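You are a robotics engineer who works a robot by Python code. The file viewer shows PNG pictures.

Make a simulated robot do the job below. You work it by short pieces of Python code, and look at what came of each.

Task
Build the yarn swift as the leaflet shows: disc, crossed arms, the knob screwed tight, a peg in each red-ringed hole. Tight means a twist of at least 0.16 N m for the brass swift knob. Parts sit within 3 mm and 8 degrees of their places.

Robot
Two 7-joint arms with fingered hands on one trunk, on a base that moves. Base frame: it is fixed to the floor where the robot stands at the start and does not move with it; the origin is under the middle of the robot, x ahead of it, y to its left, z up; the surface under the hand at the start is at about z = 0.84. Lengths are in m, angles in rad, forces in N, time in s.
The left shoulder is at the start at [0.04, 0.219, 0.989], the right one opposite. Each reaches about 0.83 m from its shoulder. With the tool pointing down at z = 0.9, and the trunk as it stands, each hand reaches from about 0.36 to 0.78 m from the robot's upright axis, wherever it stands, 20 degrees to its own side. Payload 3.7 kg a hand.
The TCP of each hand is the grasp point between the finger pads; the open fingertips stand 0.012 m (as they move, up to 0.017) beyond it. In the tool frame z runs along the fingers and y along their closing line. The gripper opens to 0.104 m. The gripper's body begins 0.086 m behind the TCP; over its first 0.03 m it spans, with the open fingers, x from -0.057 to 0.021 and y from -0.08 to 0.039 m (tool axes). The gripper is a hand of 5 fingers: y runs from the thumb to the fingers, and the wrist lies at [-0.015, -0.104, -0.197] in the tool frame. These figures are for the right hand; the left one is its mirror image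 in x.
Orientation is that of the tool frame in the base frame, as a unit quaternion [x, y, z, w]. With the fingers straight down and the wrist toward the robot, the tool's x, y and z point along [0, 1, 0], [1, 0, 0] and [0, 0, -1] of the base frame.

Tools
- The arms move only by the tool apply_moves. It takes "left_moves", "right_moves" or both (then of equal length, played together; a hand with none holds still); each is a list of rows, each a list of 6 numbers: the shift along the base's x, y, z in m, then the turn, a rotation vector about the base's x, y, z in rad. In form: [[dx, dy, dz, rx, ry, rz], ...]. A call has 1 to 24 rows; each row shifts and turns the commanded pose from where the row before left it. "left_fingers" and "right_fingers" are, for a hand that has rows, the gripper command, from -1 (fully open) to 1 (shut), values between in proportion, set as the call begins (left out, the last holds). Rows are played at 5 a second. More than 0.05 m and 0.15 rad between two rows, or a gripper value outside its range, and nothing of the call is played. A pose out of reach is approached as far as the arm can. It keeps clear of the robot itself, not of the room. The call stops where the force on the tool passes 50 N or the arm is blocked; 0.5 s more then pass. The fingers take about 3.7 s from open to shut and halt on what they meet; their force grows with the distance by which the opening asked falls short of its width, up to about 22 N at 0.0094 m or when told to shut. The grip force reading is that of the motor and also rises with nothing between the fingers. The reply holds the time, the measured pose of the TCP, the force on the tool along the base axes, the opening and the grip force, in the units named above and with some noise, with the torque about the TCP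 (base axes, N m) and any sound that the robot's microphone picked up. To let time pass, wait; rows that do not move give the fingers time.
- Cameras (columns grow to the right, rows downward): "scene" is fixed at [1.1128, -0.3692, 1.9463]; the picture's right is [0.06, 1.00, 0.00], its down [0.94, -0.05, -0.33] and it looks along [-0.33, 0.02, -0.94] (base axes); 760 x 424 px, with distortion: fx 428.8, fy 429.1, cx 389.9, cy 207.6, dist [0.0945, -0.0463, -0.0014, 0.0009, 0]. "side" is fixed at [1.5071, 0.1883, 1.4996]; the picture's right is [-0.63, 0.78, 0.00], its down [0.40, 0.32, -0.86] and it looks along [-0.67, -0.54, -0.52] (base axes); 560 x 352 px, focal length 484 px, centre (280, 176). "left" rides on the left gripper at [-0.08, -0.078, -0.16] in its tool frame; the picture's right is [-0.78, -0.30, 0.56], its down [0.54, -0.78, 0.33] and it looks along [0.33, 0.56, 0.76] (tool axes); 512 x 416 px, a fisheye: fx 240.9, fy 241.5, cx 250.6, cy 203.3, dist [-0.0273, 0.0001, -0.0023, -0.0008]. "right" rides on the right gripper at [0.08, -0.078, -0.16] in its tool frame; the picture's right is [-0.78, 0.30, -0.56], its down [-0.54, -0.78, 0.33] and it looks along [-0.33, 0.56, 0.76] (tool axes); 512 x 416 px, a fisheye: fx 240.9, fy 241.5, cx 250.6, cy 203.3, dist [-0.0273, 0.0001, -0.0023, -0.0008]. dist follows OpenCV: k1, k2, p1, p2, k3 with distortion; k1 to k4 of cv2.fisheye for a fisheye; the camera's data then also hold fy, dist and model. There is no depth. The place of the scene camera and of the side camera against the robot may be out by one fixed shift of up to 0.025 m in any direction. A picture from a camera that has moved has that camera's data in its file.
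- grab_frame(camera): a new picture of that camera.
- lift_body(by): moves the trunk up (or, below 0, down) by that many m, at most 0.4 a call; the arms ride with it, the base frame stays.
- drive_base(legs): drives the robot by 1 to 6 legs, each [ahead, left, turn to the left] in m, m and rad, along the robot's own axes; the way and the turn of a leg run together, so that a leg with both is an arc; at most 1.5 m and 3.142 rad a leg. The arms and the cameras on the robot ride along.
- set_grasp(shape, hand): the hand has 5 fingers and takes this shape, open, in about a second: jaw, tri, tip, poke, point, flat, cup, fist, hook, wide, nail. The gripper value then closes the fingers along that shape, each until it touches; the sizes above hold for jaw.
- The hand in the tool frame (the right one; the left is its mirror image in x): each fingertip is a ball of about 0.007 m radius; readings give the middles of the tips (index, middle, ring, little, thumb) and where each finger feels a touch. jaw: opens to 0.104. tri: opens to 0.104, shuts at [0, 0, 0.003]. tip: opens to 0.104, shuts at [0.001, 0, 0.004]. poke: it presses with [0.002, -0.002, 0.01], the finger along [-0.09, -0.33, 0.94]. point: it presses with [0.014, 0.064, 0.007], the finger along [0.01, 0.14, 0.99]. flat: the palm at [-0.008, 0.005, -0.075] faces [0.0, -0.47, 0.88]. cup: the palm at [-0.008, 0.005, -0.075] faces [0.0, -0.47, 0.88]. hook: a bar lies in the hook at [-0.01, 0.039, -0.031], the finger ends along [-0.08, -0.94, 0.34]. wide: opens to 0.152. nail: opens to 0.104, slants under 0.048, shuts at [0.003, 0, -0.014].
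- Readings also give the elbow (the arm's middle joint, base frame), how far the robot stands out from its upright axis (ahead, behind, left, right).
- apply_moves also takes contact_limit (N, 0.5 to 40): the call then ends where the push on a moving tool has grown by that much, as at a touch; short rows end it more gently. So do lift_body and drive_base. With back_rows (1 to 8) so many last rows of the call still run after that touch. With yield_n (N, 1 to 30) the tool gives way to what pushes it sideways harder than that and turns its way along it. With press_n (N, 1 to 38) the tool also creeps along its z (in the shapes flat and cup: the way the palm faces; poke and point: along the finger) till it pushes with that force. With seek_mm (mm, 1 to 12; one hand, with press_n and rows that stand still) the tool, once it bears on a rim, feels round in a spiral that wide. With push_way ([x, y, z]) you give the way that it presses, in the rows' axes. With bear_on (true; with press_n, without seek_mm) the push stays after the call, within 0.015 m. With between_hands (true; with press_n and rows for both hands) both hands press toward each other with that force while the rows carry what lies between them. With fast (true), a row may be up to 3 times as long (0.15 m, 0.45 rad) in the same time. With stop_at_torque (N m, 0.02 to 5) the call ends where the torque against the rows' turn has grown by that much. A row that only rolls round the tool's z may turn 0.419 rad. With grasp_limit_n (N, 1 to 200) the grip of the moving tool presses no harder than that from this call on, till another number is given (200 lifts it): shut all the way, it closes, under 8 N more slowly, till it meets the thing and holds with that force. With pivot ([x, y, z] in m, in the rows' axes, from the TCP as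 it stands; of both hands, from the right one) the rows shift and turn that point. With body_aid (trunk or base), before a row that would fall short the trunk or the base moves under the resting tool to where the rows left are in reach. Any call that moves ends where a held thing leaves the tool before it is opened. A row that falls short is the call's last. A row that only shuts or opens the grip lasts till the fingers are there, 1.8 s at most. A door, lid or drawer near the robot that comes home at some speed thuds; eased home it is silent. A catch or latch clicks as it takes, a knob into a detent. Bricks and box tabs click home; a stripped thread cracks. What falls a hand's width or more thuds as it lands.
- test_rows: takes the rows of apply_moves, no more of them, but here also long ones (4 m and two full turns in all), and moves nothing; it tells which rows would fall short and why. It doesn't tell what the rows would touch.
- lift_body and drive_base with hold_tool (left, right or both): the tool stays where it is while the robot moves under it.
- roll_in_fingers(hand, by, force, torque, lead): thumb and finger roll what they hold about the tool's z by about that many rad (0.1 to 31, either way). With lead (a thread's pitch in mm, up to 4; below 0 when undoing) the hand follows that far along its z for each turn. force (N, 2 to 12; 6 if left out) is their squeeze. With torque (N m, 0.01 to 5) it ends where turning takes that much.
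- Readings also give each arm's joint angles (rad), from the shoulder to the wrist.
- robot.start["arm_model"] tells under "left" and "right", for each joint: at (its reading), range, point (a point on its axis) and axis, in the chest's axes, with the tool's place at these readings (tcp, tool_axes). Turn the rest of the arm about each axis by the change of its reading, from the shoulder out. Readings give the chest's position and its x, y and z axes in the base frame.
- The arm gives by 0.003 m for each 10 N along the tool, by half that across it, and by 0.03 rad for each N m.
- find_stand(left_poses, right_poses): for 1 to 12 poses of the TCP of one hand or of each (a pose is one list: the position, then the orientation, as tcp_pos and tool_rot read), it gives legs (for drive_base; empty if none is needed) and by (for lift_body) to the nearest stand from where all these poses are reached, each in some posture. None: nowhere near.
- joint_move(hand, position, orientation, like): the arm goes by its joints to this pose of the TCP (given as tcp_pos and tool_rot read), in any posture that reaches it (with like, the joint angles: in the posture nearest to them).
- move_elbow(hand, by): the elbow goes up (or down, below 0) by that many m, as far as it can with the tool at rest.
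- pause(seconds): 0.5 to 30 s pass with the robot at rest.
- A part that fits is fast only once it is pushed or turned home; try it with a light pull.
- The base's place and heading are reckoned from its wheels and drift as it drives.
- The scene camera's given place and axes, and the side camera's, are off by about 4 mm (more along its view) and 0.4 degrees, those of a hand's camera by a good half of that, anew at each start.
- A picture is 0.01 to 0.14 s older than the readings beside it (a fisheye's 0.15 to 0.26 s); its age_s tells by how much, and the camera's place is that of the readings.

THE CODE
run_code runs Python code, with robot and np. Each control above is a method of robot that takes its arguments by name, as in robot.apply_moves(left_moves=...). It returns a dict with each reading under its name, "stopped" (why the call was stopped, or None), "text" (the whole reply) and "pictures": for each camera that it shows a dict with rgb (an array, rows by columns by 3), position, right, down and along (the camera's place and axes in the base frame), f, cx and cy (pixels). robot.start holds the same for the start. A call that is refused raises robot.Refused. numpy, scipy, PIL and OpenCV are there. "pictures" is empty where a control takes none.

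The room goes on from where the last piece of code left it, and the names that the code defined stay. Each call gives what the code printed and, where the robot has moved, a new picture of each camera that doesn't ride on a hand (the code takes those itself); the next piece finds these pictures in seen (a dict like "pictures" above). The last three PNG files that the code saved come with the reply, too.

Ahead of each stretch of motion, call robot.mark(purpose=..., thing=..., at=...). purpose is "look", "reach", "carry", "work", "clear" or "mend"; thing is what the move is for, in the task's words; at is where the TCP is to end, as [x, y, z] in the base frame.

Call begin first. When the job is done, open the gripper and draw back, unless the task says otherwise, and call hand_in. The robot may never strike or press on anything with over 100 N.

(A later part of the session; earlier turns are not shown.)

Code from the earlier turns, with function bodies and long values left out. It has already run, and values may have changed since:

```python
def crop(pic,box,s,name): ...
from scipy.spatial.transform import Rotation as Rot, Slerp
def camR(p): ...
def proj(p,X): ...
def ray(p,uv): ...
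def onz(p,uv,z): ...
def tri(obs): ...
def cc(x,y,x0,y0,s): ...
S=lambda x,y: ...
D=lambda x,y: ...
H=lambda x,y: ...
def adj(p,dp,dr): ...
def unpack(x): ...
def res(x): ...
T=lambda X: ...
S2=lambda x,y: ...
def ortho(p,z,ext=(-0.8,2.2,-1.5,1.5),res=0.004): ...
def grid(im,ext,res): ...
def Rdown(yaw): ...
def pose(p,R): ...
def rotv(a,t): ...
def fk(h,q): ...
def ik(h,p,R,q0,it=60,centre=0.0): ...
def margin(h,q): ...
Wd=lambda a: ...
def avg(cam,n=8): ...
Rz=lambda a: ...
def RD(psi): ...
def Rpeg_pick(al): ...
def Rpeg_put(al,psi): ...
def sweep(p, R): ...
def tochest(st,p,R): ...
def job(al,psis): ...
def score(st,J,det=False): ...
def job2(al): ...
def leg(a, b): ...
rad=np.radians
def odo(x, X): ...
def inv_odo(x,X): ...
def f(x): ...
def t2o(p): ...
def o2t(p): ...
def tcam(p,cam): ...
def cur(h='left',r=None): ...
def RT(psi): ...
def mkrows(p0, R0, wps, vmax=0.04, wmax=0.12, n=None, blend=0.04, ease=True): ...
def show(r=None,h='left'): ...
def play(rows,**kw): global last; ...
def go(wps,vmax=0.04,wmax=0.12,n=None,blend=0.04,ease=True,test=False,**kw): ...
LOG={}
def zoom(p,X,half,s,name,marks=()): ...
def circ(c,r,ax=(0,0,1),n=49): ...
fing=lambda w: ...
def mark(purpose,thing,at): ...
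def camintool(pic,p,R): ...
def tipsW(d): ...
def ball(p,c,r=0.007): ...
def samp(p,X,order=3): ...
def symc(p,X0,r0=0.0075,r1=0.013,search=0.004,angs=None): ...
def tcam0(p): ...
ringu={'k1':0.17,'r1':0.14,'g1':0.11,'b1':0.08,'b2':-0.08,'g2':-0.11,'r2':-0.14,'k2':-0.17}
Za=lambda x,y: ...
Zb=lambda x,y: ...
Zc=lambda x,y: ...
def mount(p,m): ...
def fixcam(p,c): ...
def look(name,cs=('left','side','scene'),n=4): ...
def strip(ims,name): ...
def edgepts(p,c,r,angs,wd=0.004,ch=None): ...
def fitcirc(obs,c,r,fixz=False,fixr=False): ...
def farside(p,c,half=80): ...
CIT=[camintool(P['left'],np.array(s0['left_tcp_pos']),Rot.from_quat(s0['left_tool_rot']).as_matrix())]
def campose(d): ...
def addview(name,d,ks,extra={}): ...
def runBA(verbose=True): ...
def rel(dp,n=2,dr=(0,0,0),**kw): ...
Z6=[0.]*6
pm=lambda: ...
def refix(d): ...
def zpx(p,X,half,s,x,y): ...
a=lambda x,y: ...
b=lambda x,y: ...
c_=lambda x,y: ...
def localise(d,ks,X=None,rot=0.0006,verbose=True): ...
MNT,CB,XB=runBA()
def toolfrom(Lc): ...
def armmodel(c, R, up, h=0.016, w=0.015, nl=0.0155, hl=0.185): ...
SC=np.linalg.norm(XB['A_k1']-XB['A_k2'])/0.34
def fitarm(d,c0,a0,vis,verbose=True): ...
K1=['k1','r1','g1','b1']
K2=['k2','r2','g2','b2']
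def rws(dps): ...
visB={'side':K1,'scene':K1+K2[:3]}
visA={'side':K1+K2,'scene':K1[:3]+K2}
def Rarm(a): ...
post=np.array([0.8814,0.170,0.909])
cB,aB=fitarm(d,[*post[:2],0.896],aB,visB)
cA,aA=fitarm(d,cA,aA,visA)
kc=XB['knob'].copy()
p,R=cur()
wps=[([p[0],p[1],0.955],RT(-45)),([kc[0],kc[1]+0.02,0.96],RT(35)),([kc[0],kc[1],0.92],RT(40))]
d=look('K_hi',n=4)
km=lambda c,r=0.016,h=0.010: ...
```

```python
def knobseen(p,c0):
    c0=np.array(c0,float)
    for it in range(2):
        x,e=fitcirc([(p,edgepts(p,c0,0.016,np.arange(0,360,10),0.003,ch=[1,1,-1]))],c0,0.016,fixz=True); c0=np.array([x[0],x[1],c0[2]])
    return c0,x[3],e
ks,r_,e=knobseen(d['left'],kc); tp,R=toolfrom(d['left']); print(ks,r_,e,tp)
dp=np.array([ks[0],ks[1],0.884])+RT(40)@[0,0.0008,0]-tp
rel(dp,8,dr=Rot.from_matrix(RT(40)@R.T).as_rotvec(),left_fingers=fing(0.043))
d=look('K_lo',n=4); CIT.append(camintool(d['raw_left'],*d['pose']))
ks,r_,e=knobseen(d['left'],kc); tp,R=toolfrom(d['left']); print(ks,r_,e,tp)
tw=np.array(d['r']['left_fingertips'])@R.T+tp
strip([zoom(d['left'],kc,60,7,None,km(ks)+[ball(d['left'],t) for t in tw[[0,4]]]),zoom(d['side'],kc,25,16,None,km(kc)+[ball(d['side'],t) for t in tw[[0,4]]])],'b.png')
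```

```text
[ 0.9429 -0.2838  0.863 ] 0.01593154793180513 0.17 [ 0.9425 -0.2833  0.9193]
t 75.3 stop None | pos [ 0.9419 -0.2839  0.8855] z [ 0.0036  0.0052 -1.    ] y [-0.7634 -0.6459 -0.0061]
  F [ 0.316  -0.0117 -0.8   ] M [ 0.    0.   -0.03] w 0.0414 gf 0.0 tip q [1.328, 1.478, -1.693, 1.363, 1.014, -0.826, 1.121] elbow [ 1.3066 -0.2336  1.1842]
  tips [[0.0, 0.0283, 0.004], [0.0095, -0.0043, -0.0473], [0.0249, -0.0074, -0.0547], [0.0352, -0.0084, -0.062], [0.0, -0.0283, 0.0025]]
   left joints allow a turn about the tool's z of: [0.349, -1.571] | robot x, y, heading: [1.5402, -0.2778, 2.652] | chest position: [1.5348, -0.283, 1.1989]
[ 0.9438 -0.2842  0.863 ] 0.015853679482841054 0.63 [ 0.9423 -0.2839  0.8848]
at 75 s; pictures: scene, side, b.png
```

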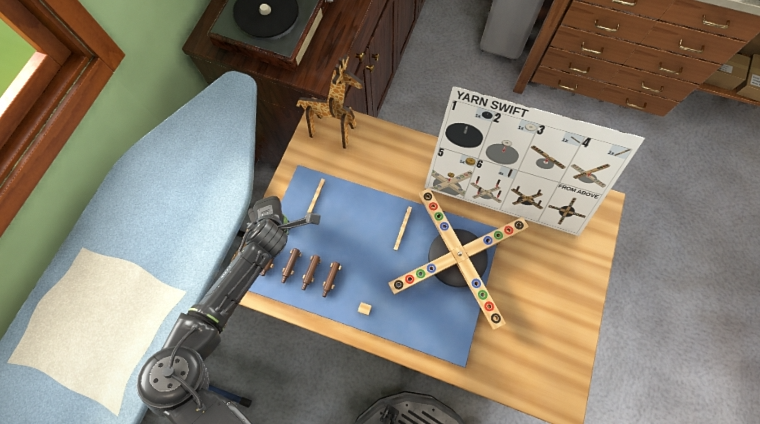

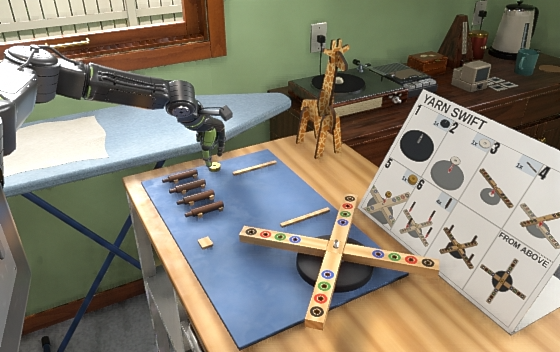

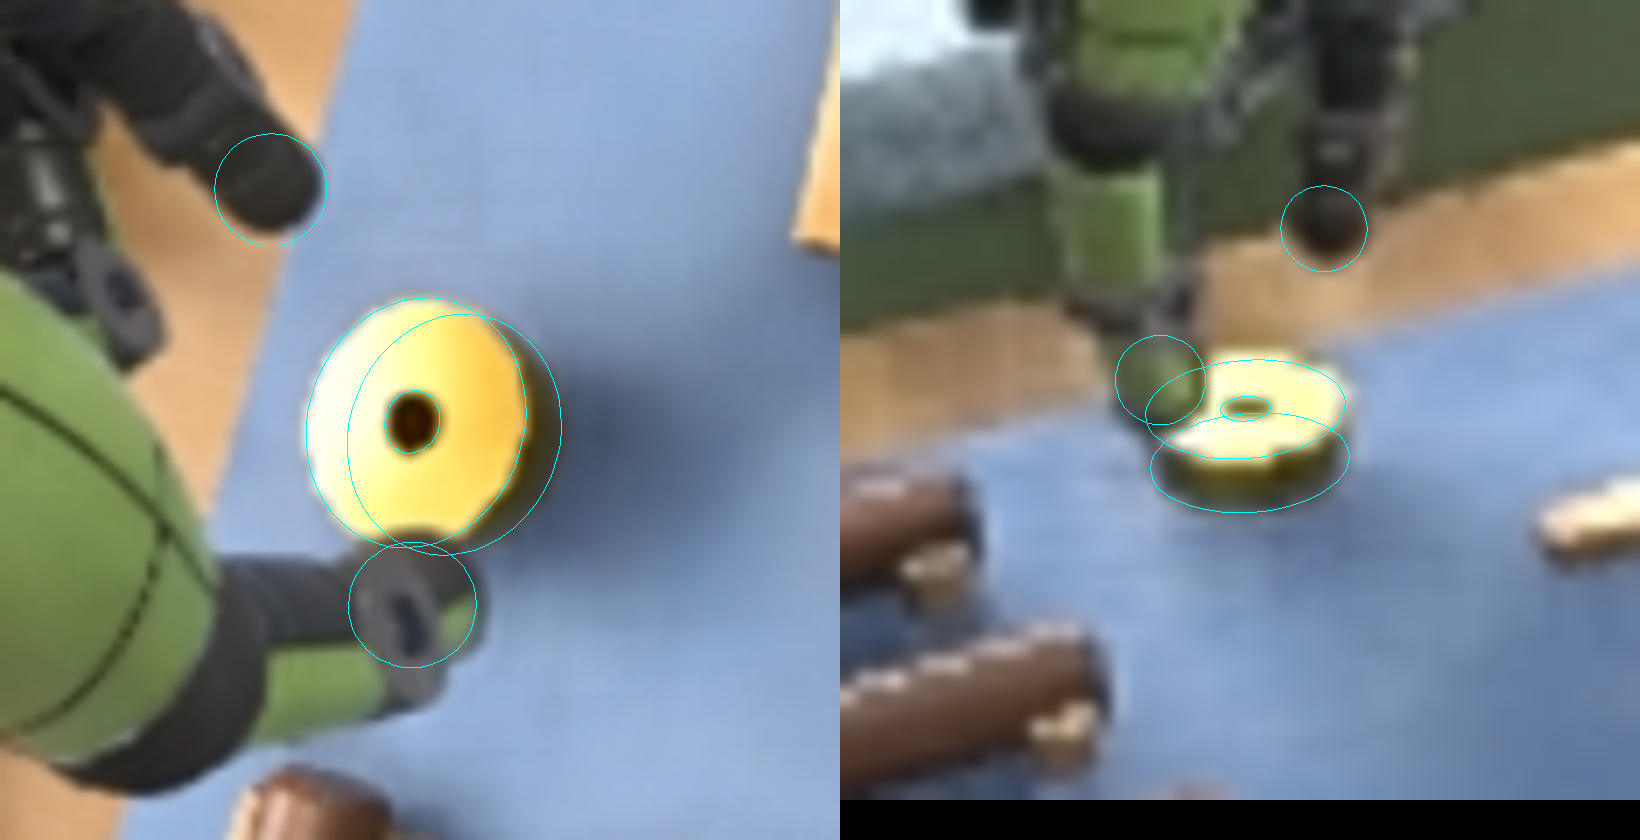

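```python
rel([0.001,-0.0006,-0.0228],3)
play([Z6],left_fingers=1.0,grasp_limit_n=12)
d=look('K_grip',n=4); CIT.append(camintool(d['raw_left'],*d['pose']))
ks,r_,e=knobseen(d['left'],kc); tp,R=toolfrom(d['left']); print(ks,r_,e,tp,R.T@(ks-tp))
tw=np.array(d['r']['left_fingertips'])@R.T+tp
strip([zoom(d['left'],kc,60,7,None,km(ks)+[ball(d['left'],t) for t in tw[[0,4]]]),zoom(d['side'],kc,25,16,None,km(kc)+[ball(d['side'],t) for t in tw[[0,4]]])],'b.png')
```

```text
t 76.3 stop None | pos [ 0.9444 -0.285   0.8618] z [ 0.0056  0.0046 -1.    ] y [-0.7645 -0.6446 -0.0072]
  F [-0.7397 -0.3207  0.1   ] M [-0.022  0.004  0.02 ] w 0.0428 gf 0.0 tip q [1.279, 1.456, -1.712, 1.337, 0.995, -0.766, 1.168] elbow [ 1.3049 -0.2288  1.1822]
  tips [[0.0, 0.0283, 0.004], [0.0095, -0.0043, -0.0473], [0.0249, -0.0074, -0.0547], [0.0352, -0.0084, -0.062], [0.0, -0.0283, 0.0025]]
   left joints allow a turn about the tool's z of: [0.349, -1.571] | robot x, y, heading: [1.5402, -0.2778, 2.652] | chest position: [1.5346, -0.283, 1.1989]
t 77.8 stop None | pos [ 0.9447 -0.285   0.8613] z [ 0.0036  0.0052 -1.    ] y [-0.7645 -0.6446 -0.0061]
  F [-0.3441  0.1077 -0.1   ] M [0.004 0.022 0.03 ] w 0.028 gf 11.6 tip q [1.278, 1.456, -1.714, 1.337, 0.993, -0.764, 1.169] elbow [ 1.3049 -0.2288  1.1822]
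  tips [[-0.0011, 0.0215, 0.0036], [0.0079, -0.0038, -0.0531], [0.0251, -0.0072, -0.0605], [0.0362, -0.0081, -0.0667], [-0.0002, -0.0193, 0.003]]
   left_mean force: [-0.05, 0.05, -0.06] | left_touch: [[0.0002, 0.0164, 0.004], -, -, -, [-0.0008, -0.0151, 0.004]] | left joints allow a turn about the tool's z of: [0.349, -1.571] | robot x, y, heading: [1.5402, -0.2778, 2.652] | chest position: [1.5347, -0.283, 1.1989]
[ 0.9406 -0.2853  0.863 ] 0.015642244468937878 0.31 [ 0.9429 -0.2835  0.8613] [-0.0001  0.0029 -0.0017]
at 78 s; pictures: scene, side, b.png
```

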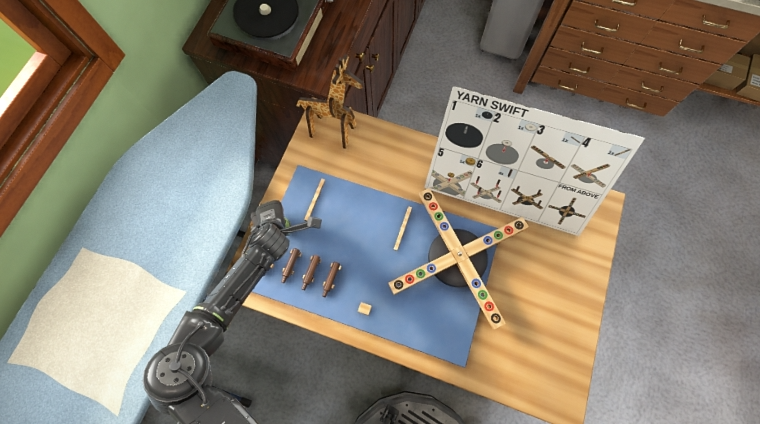

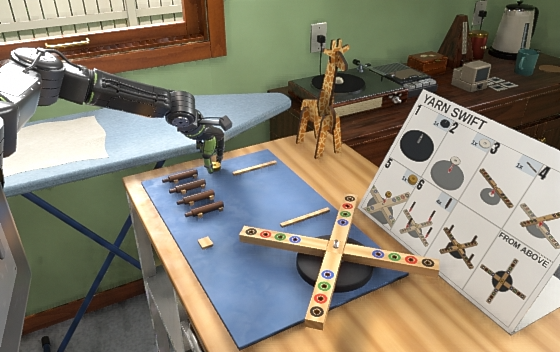

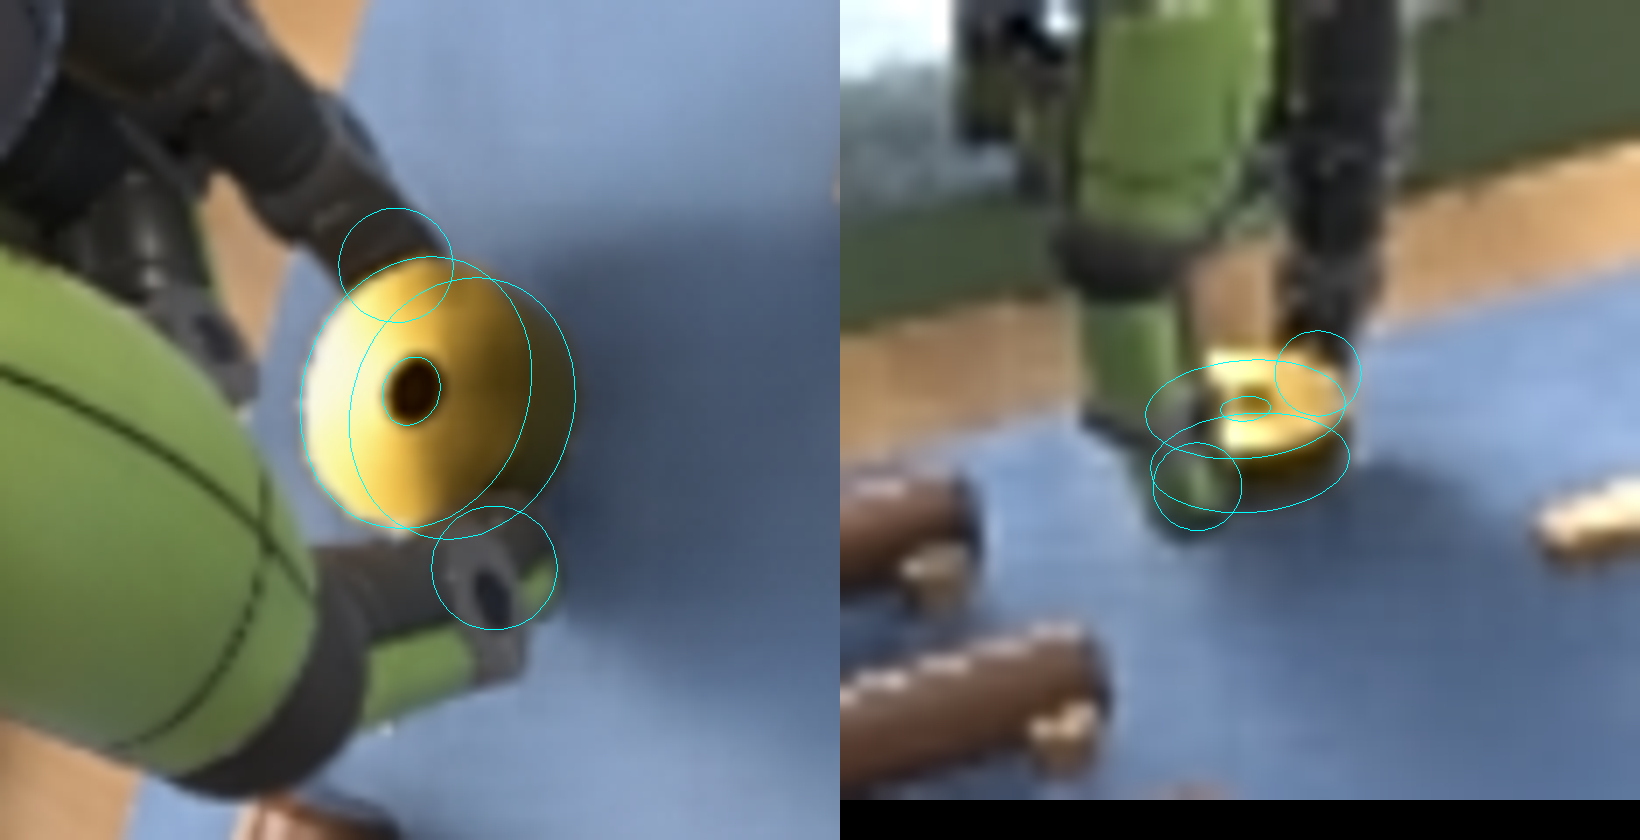

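```python
post=np.array([0.8814,0.1699,0.909])
tgt=np.array([*post[:2],0.942])-RT(20)@[0,0.0018,0]
mark('carry','knob',[*tgt[:2],0.914])
p,R=cur()
go([([p[0],p[1],0.945],RT(40)),([*tgt[:2],0.96],RT(20)),(tgt,RT(20))],vmax=0.04,blend=0.025)
d=look('K_over',n=6); CIT.append(camintool(d['raw_left'],*d['pose']))
dd=LOG['K_lo']; vall={'side':K1+K2,'scene':K1+K2}
cB,aB=fitarm(dd,cB,aB,vall); cA,aA=fitarm(dd,cA,aA,vall)
def crossmarks(): return {**{'A_'+k:cA+aA*v*SC for k,v in ringu.items()},**{'B_'+k:cB+aB*v*SC for k,v in ringu.items()}}
XA=crossmarks()
zoom(d['left'],(256,208),(256,208),2.5,'a.png',list(XA.values()))
strip([zoom(d['left'],tgt,50,7,None),zoom(d['side'],tgt-[0,0,0.015],25,14,None),zoom(d['side'],kc,(15,25),14,None)],'b.png')
```

```text
t 82.3 stop None | pos [0.8812 0.1713 0.9415] z [-0.0072 -0.0009 -1.    ] y [-0.9399 -0.3413  0.007 ]
  F [ 0.4611 -1.2196 -0.3   ] M [ 0.0028 -0.0096  0.01  ] w 0.027 gf 11.7 tip q [1.484, 0.689, -1.637, 1.613, 0.838, -1.422, 1.578] elbow [ 1.1288 -0.0641  1.1758]
  tips [[0.0, 0.0208, 0.005], [0.0082, -0.0014, -0.0593], [0.0252, -0.0041, -0.0658], [0.0372, -0.0048, -0.0709], [-0.0002, -0.0193, 0.003]]
   left_touch: [[0.0012, 0.0169, 0.0036], -, -, -, [-0.0006, -0.0152, 0.0024]] | left joints allow a turn about the tool's z of: [2.443, -1.745] | robot x, y, heading: [1.5402, -0.2778, 2.652] | chest position: [1.5353, -0.2805, 1.198]
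arm centre [0.8816 0.1697 0.8944] yaw 44.73 pitch -0.08 res 0.1 0.04
arm centre [0.8816 0.1698 0.8943] yaw 134.95 pitch -0.05 res 0.1 0.04
a.png origin 0 0 scale 2.5
at 82 s; pictures: scene, side, a.png, b.png
```

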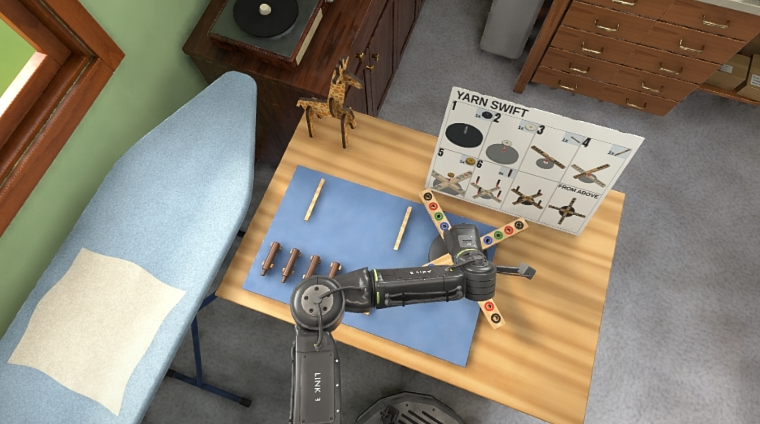

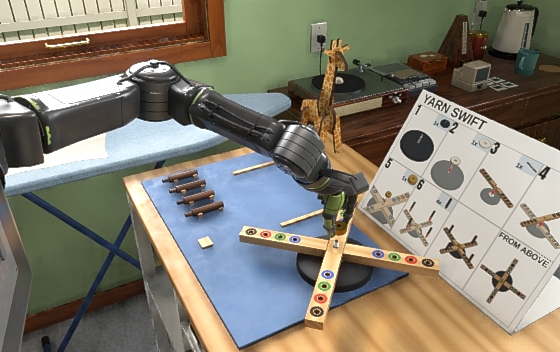

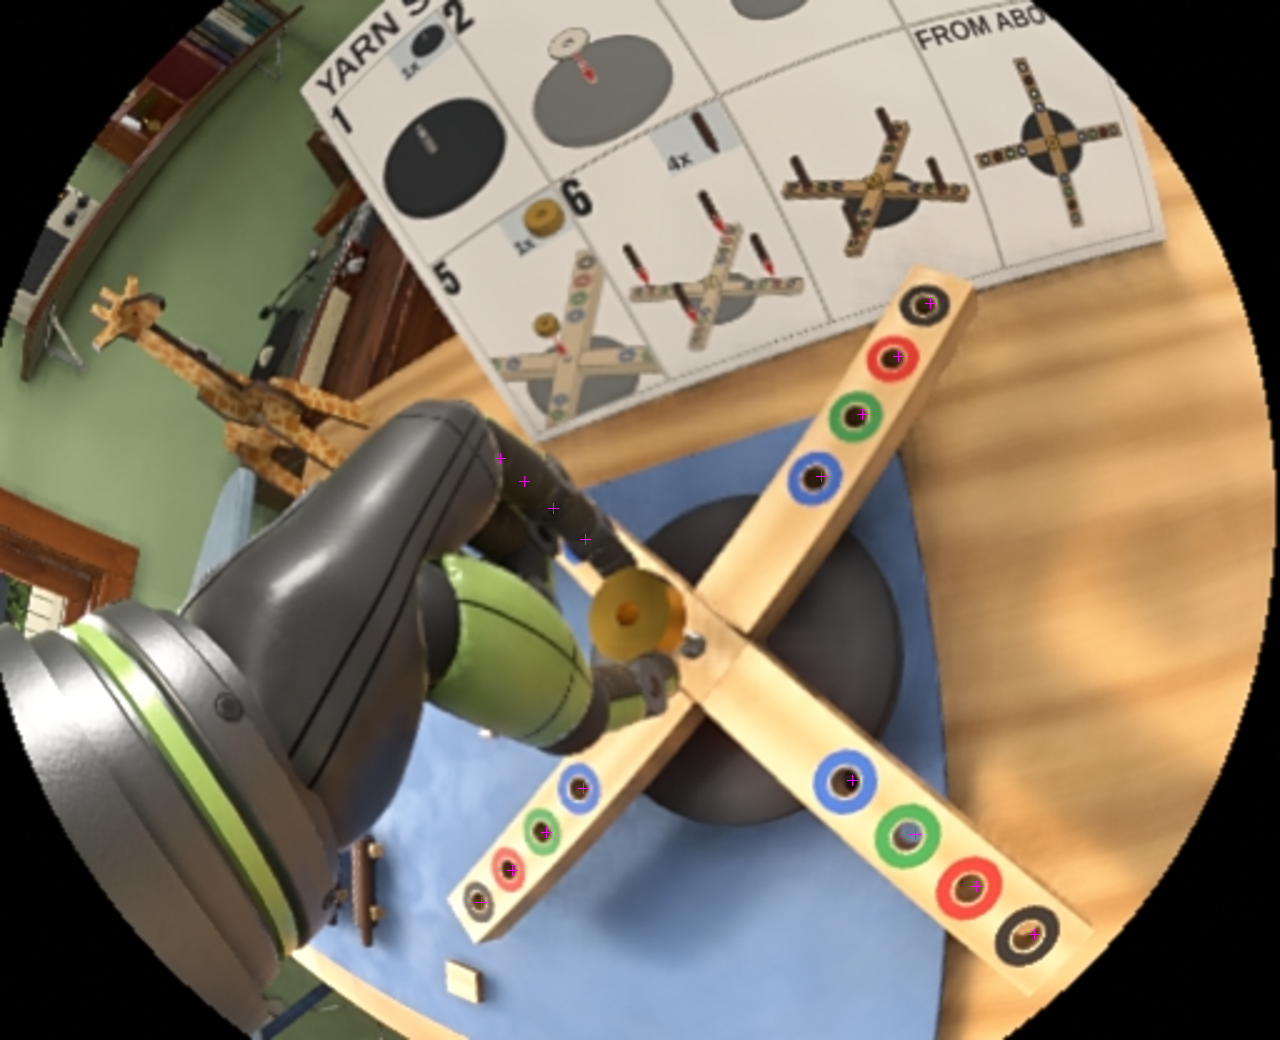

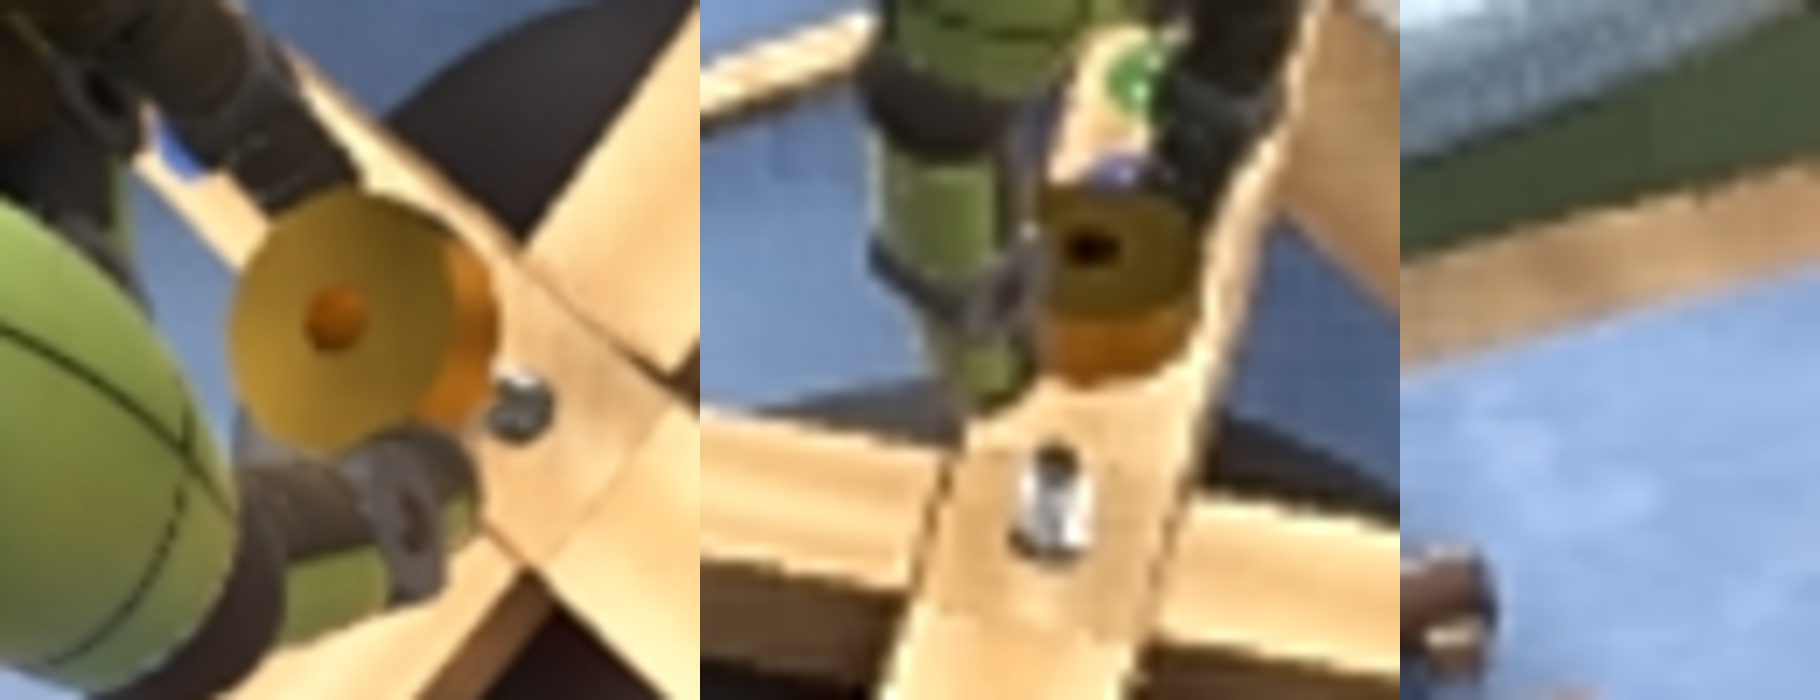

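```python
ALLV=['A_'+k for k in K1+K2]+['B_'+k for k in K1]
Lp=localise(d,ALLV,XA); tp,R=toolfrom(Lp); print('tcp',tp)
kh,e=tri([(Lp,zpx(d['left'],tgt,50,7,337,319)),(d['side'],zpx(d['side'],tgt-[0,0,0.015],25,14,1091-700,247))]); print(kh,e,R.T@(kh-tp))
kz=onz(Lp,zpx(d['left'],tgt,50,7,337,319),tp[2]+0.0025); print(kz,R.T@(kz-tp))
km=lambda c:[circ(c,0.016),circ(np.array(c)-[0,0,0.010],0.016),circ(c,0.004)]
strip([zoom(Lp,kh,32,14,None,km(kh)+pm()),zoom(d['side'],kh-[0,0,0.015],22,20,None,km(kh)+pm())],'b.png')
```

```text
loc [-0.27  2.71 -0.16 -0.37 -0.11 -0.19] res 0.21
tcp [0.8811 0.1727 0.9417]
[0.8797 0.1727 0.9449] [array([-0.5,  0.4]), array([0.3, 0.1])] [-0.0004  0.0014 -0.0032]
[0.8792 0.1727 0.9442] [-0.0006  0.0018 -0.0025]
at 82 s; pictures: b.png
```

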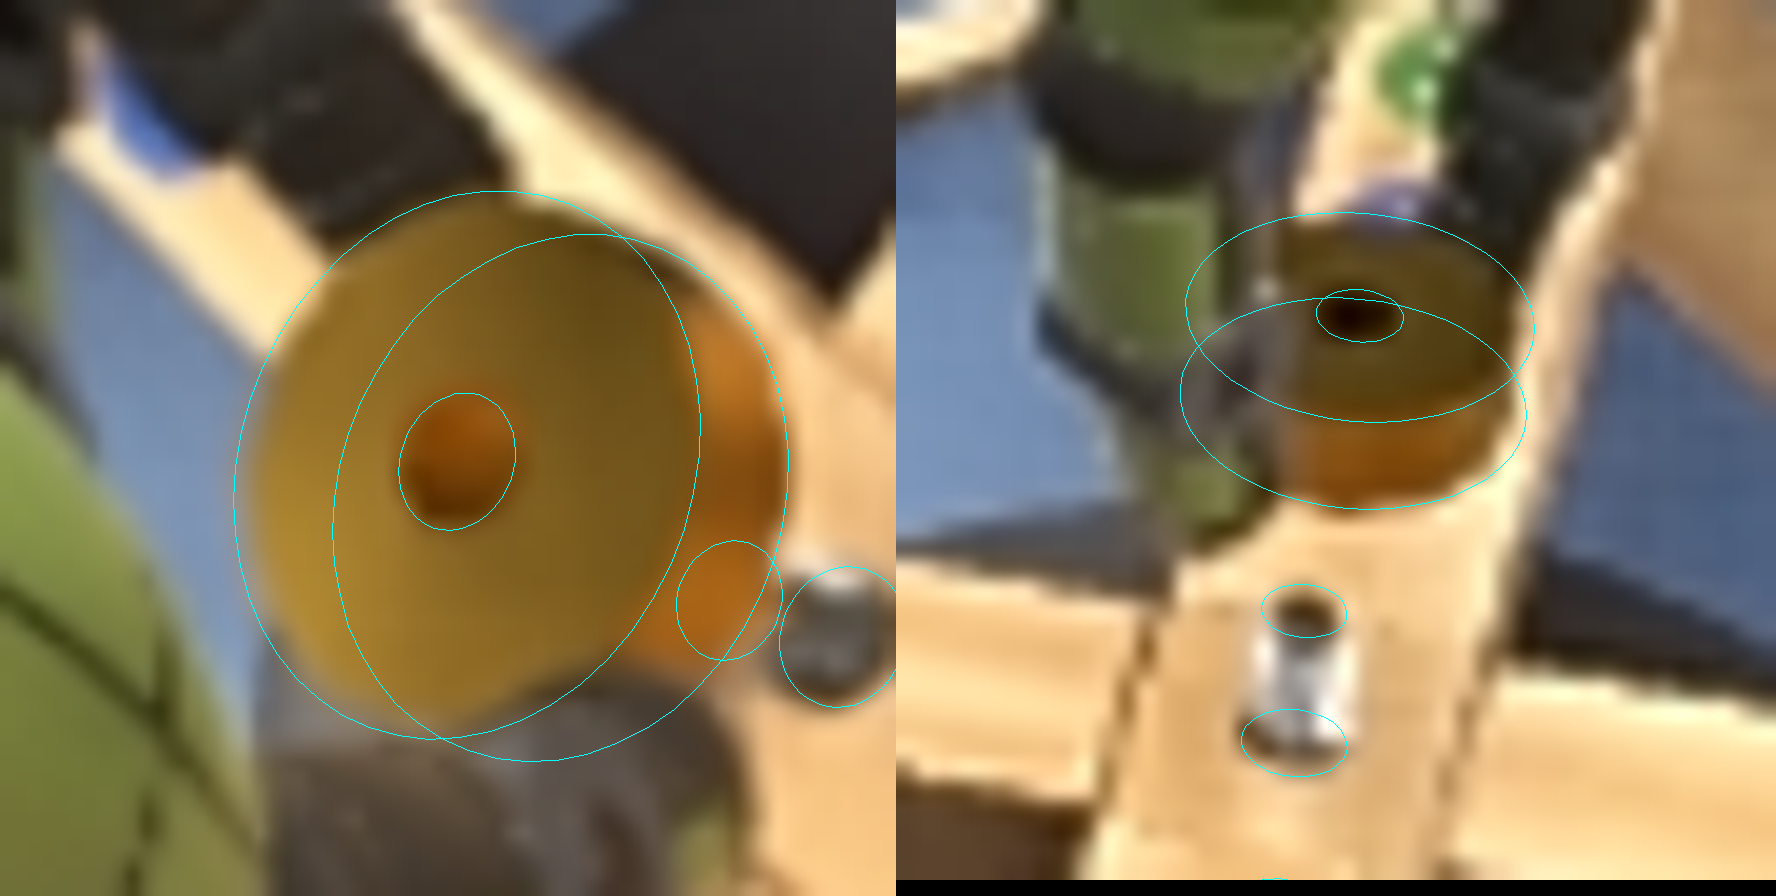

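```python
kin=R.T@(np.array([0.8799,0.1726,0.9445])-tp); print(kin)
rel([0.0015,-0.0027,-0.017],3,dr=Rot.from_matrix(RT(20)@R.T).as_rotvec())
d=look('K_near',cs=('left','side'),n=4); CIT.append(camintool(d['raw_left'],*d['pose']))
Lp=localise(d,ALLV[:-4]+['B_r1','B_g1','B_b1'],XA); tp,R=toolfrom(Lp); kh=tp+R@kin; print('tcp',tp,'knob',kh)
e=post[:2]-kh[:2]; print(e)
if np.linalg.norm(e)<0.002:
    play(rws([[e[0],e[1],-0.0015]]+[[0,0,-0.0025]]*7),contact_limit=2.5)
    d=look('K_on',cs=('left','side'),n=4); CIT.append(camintool(d['raw_left'],*d['pose']))
    Lp=localise(d,ALLV[:-4]+['B_r1','B_g1','B_b1'],XA); tp,R=toolfrom(Lp); kh=tp+R@kin; print('tcp',tp,'knob',kh)
km=lambda c:[circ(c,0.015),circ(np.array(c)-[0,0,0.010],0.015),circ(c,0.004)]
strip([zoom(Lp,kh,32,14,None,km(kh)+pm()),zoom(d['side'],kh-[0,0,0.005],22,20,None,km(kh)+pm())],'b.png')
```

```text
[-0.0003  0.0012 -0.0028]
t 83.3 stop None | pos [0.8839 0.1679 0.9241] z [ 0.0018 -0.0009 -1.    ] y [-0.9404 -0.34   -0.0014]
  F [0.1358 0.2481 0.5   ] M [ 0.0344 -0.0108 -0.01  ] w 0.027 gf 11.9 tip q [1.452, 0.695, -1.642, 1.606, 0.819, -1.398, 1.587] elbow [ 1.1302 -0.0654  1.1681]
  tips [[0.0, 0.0208, 0.005], [0.0082, -0.0014, -0.0593], [0.0252, -0.0041, -0.0658], [0.0372, -0.0048, -0.0709], [-0.0002, -0.0193, 0.003]]
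   left_touch: [[0.0013, 0.0172, 0.0039], -, -, -, [-0.0011, -0.0158, 0.0027]] | left joints allow a turn about the tool's z of: [2.443, -1.571] | robot x, y, heading: [1.5402, -0.2778, 2.652] | chest position: [1.5353, -0.2804, 1.198]
loc [-1.17  0.61  2.19 -0.02  0.13 -0.22] res 0.2
tcp [0.8827 0.1686 0.9254] knob [0.8815 0.1685 0.9282]
[-0.0001  0.0014]
t 85.0 stop stopped in row 6 (left hand): the force on the tool changed by as much as was asked; the commanded pose now lies on the row's line, as far along as the tool got | pos [0.8832 0.1703 0.9146] z [ 0.0018 -0.0009 -1.    ] y [-0.9404 -0.34   -0.0014]
  F [-0.4259  2.1676 -1.8   ] M [-0.0096 -0.0028 -0.03  ] w 0.0274 gf 12.4 tip q [1.431, 0.688, -1.644, 1.599, 0.803, -1.388, 1.595] elbow [ 1.1265 -0.0631  1.161 ]
  tips [[0.0, 0.0208, 0.005], [0.0082, -0.0014, -0.0593], [0.0252, -0.0041, -0.0658], [0.0372, -0.0048, -0.0709], [-0.0002, -0.0193, 0.003]]
   left_touch: [[0.0003, 0.0164, 0.0034], -, -, -, [-0.0003, -0.0154, 0.0032]] | left joints allow a turn about the tool's z of: [2.443, -1.571] | robot x, y, heading: [1.5402, -0.2778, 2.652] | chest position: [1.535, -0.28, 1.1979] | stopped in row 6 (left hand): the force on the tool changed by as much as was asked; the commanded pose now lies on the row's line, as far along as the tool got
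loc [-0.47 -0.09  0.23  0.15  0.29  0.08] res 0.23
tcp [0.8831 0.1702 0.9147] knob [0.8819 0.1701 0.9175]
at 85 s; pictures: scene, side, b.png
```

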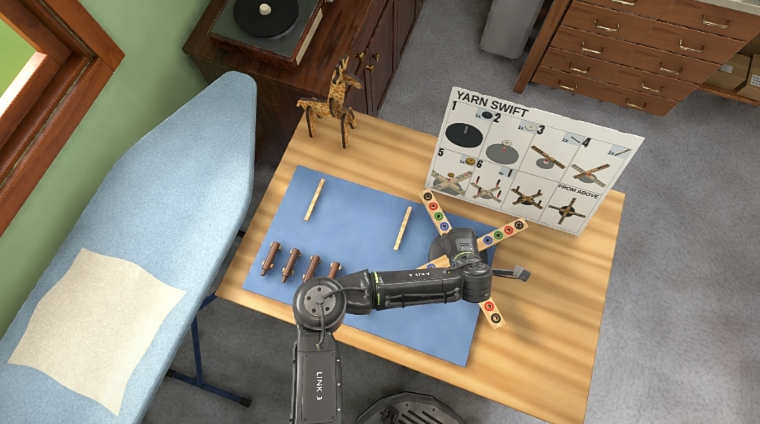

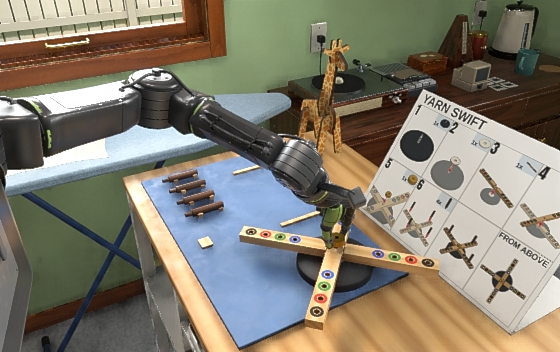

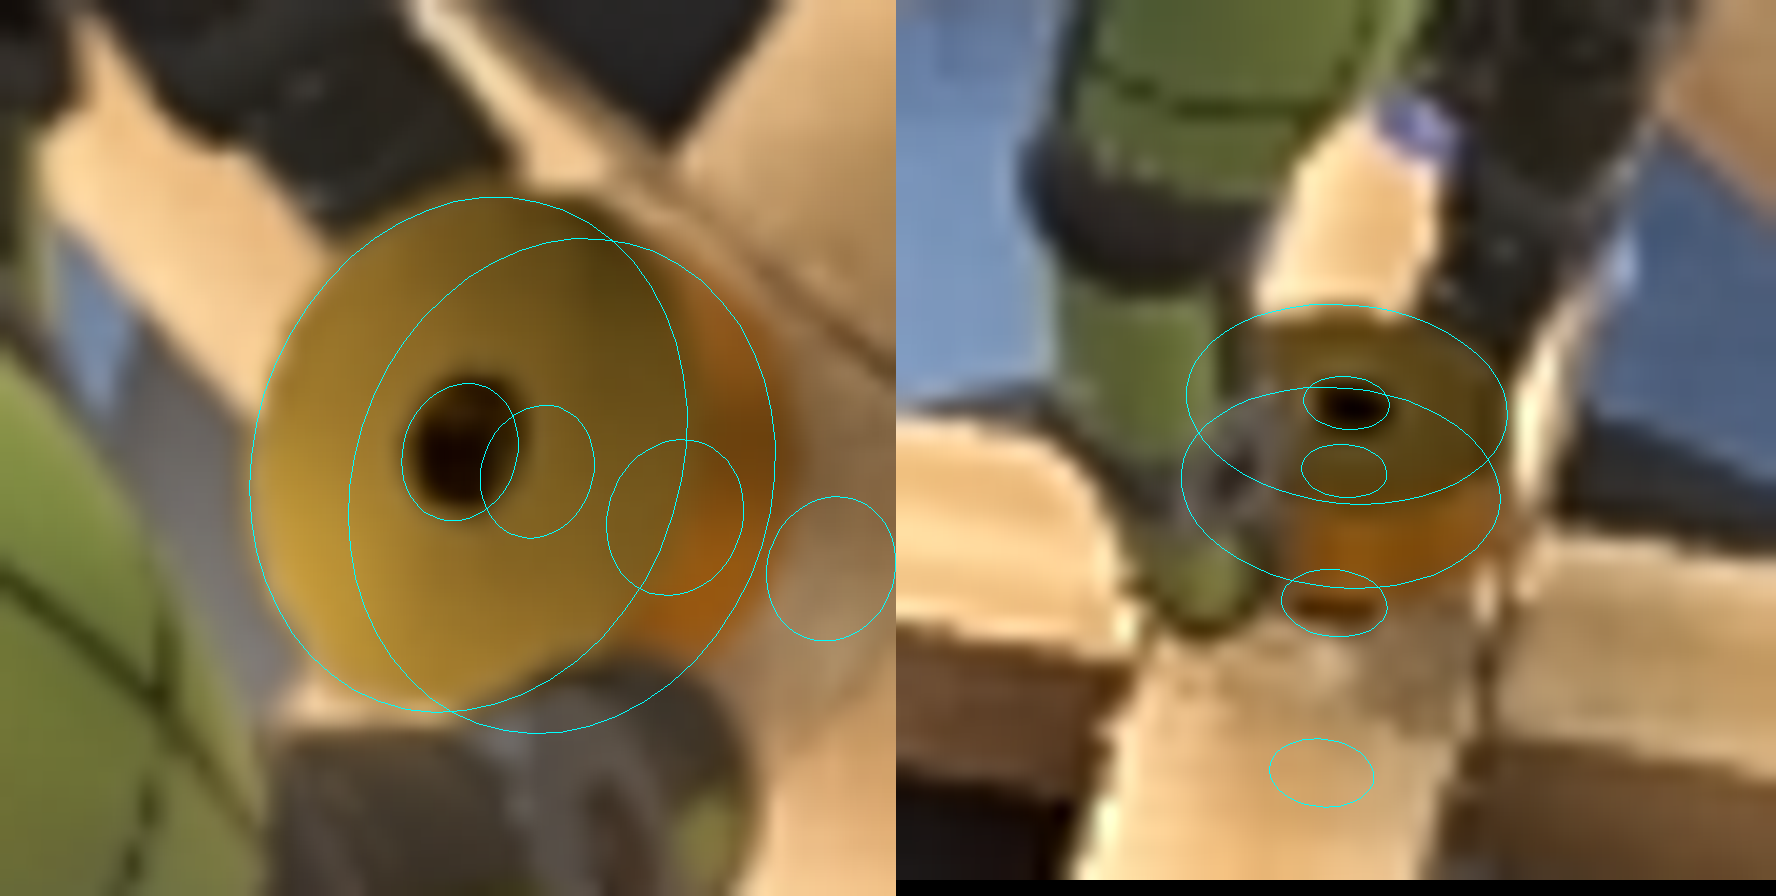

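```python
def knobz(d):
    p=d['L']; best=[]
    for z in np.arange(0.906,0.921,0.00025):
        c=np.array([*post[:2],z]); v=samp(p,np.vstack([circ(c,0.001,n=9),circ(c,0.002,n=13),circ(c,0.003,n=17)])).sum(1).mean(); o=samp(p,circ(c,0.0055,n=25)).sum(1).mean(); best.append((v-o,z))
    return min(best)[1]
print('top',knobz(d))
mark('work','knob',[*post[:2],0.908])
last=robot.roll_in_fingers(hand='left',by=6.3,lead=1.5); show()
d=look('K_r1',n=4); CIT.append(camintool(d['raw_left'],*d['pose']))
cA,aA=fitarm(d,cA,aA,{'side':K1+K2,'scene':K1}); cB,aB=fitarm(d,cB,aB,{'side':K1,'scene':K1[:2]+K2}); XA=crossmarks()
Lp=localise(d,ALLV[:-4]+['B_r1','B_g1','B_b1'],XA); tp,R=toolfrom(Lp); kz=knobz(d); print('tcp',tp,'top',kz); kh=np.array([*post[:2],kz])
strip([zoom(Lp,kh,40,11,None,km(kh)),zoom(d['side'],kh-[0,0,0.005],22,20,None,km(kh))],'b.png')
```

```text
top 0.9167499999999988
t 107.5 stop None | pos [0.8836 0.1684 0.9141] z [ 0.0018 -0.0009 -1.    ] y [-0.9395 -0.3426 -0.0014]
  F [0.192  0.0562 0.1   ] M [ 0.0124 -0.0068  0.04  ] w 0.0363 gf 0.1 tip q [1.429, 0.686, -1.644, 1.593, 0.803, -1.386, 1.593] elbow [ 1.1272 -0.0627  1.16  ]
  tips [[-0.0002, 0.0257, 0.0041], [0.0084, -0.0039, -0.0523], [0.0247, -0.0052, -0.059], [0.036, -0.0072, -0.0663], [0.0005, -0.0252, 0.0029]]
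   robot x, y, heading: [1.5402, -0.2778, 2.652] | chest position: [1.5354, -0.2804, 1.198] | fingers rolled: 6.318 | strokes: 11
arm centre [0.8815 0.1697 0.8943] yaw 134.96 pitch -0.07 res 0.06 0.03
arm centre [0.8815 0.1696 0.8945] yaw 44.70 pitch -0.12 res 0.06 0.03
loc [ 0.39  0.57  1.63 -0.62 -0.33 -0.27] res 0.24
tcp [0.8831 0.1694 0.9143] top 0.914999999999999
at 107 s; pictures: scene, side, b.png
```

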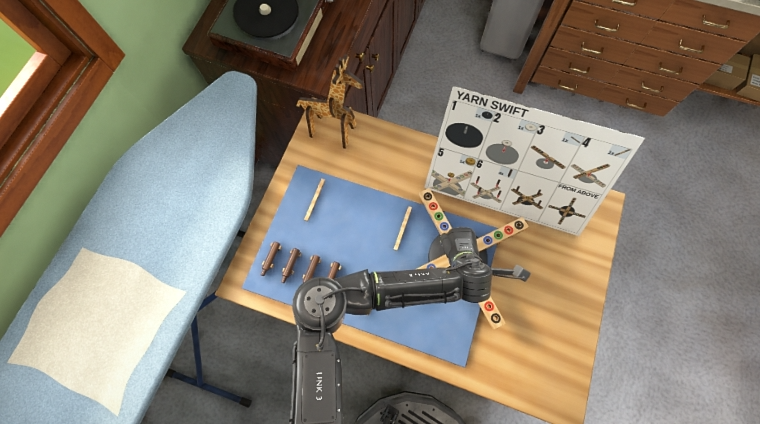

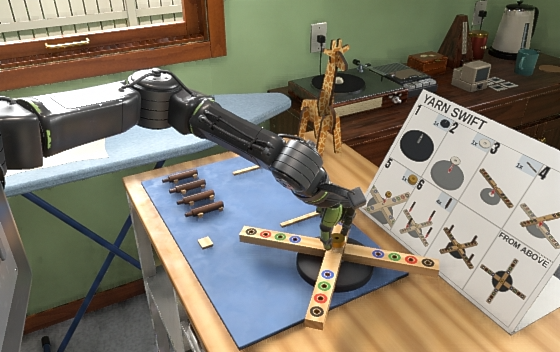

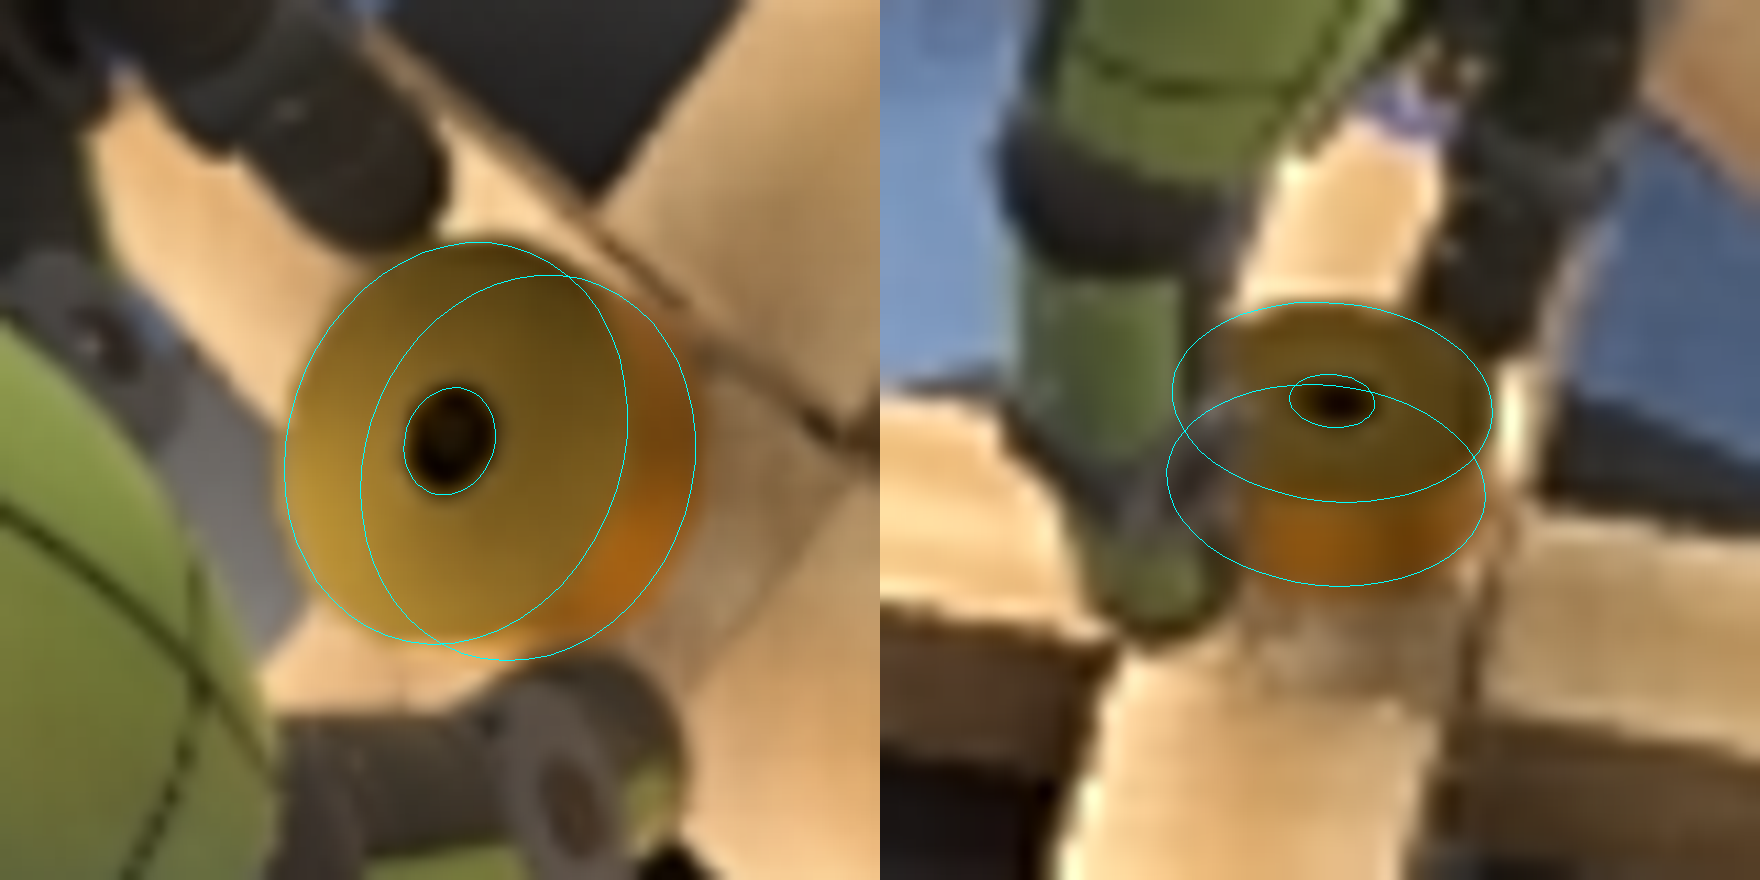

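```python
def knobcheck(name):
    global d,cA,aA,cB,aB,XA,Lp,tp,R
    d=look(name,n=4); CIT.append(camintool(d['raw_left'],*d['pose']))
    cA,aA=fitarm(d,cA,aA,{'side':K1+K2,'scene':K1}); cB,aB=fitarm(d,cB,aB,{'side':K1,'scene':K1[:2]+K2}); XA=crossmarks()
    Lp=localise(d,ALLV[:-4]+['B_r1','B_g1','B_b1'],XA); tp,R=toolfrom(Lp); kz=knobz(d); print('tcp',tp,'top',kz); kh=np.array([*post[:2],kz])
    strip([zoom(Lp,kh,40,11,None,km(kh)),zoom(d['side'],kh-[0,0,0.005],22,20,None,km(kh))],'b.png')
last=robot.roll_in_fingers(hand='left',by=17,lead=1.75,torque=0.22); show()
knobcheck('K_r2')
```

```text
t 172.4 stop None | pos [0.8874 0.1689 0.9114] z [ 0.0031  0.0051 -1.    ] y [-0.9787 -0.2054 -0.0041]
  F [-0.3885  0.6157  0.1   ] M [0.0136 0.0248 0.02  ] w 0.039 gf 0.0 tip q [1.255, 0.735, -1.405, 1.639, 0.707, -1.382, 1.379] elbow [ 1.1428 -0.0773  1.1253]
  tips [[0.0002, 0.0272, 0.0042], [0.0078, -0.0037, -0.0505], [0.0246, -0.0069, -0.0584], [0.0367, -0.0071, -0.0658], [-0.0009, -0.0272, 0.0037]]
   left_mean force: [-0.65, -0.71, 0.24] | robot x, y, heading: [1.5402, -0.2778, 2.652] | chest position: [1.5354, -0.2805, 1.1976] | fingers rolled: 17.0 | strokes: 25
arm centre [0.8813 0.1694 0.8942] yaw 134.81 pitch -0.03 res 0.07 0.03
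arm centre [0.8813 0.1693 0.8943] yaw 44.61 pitch -0.06 res 0.1 0.04
loc [ 0.3  -0.1   0.81 -0.71 -0.35 -0.47] res 0.29
tcp [0.8879 0.1683 0.9112] top 0.9162499999999989
at 172 s; pictures: scene, side, b.png
```

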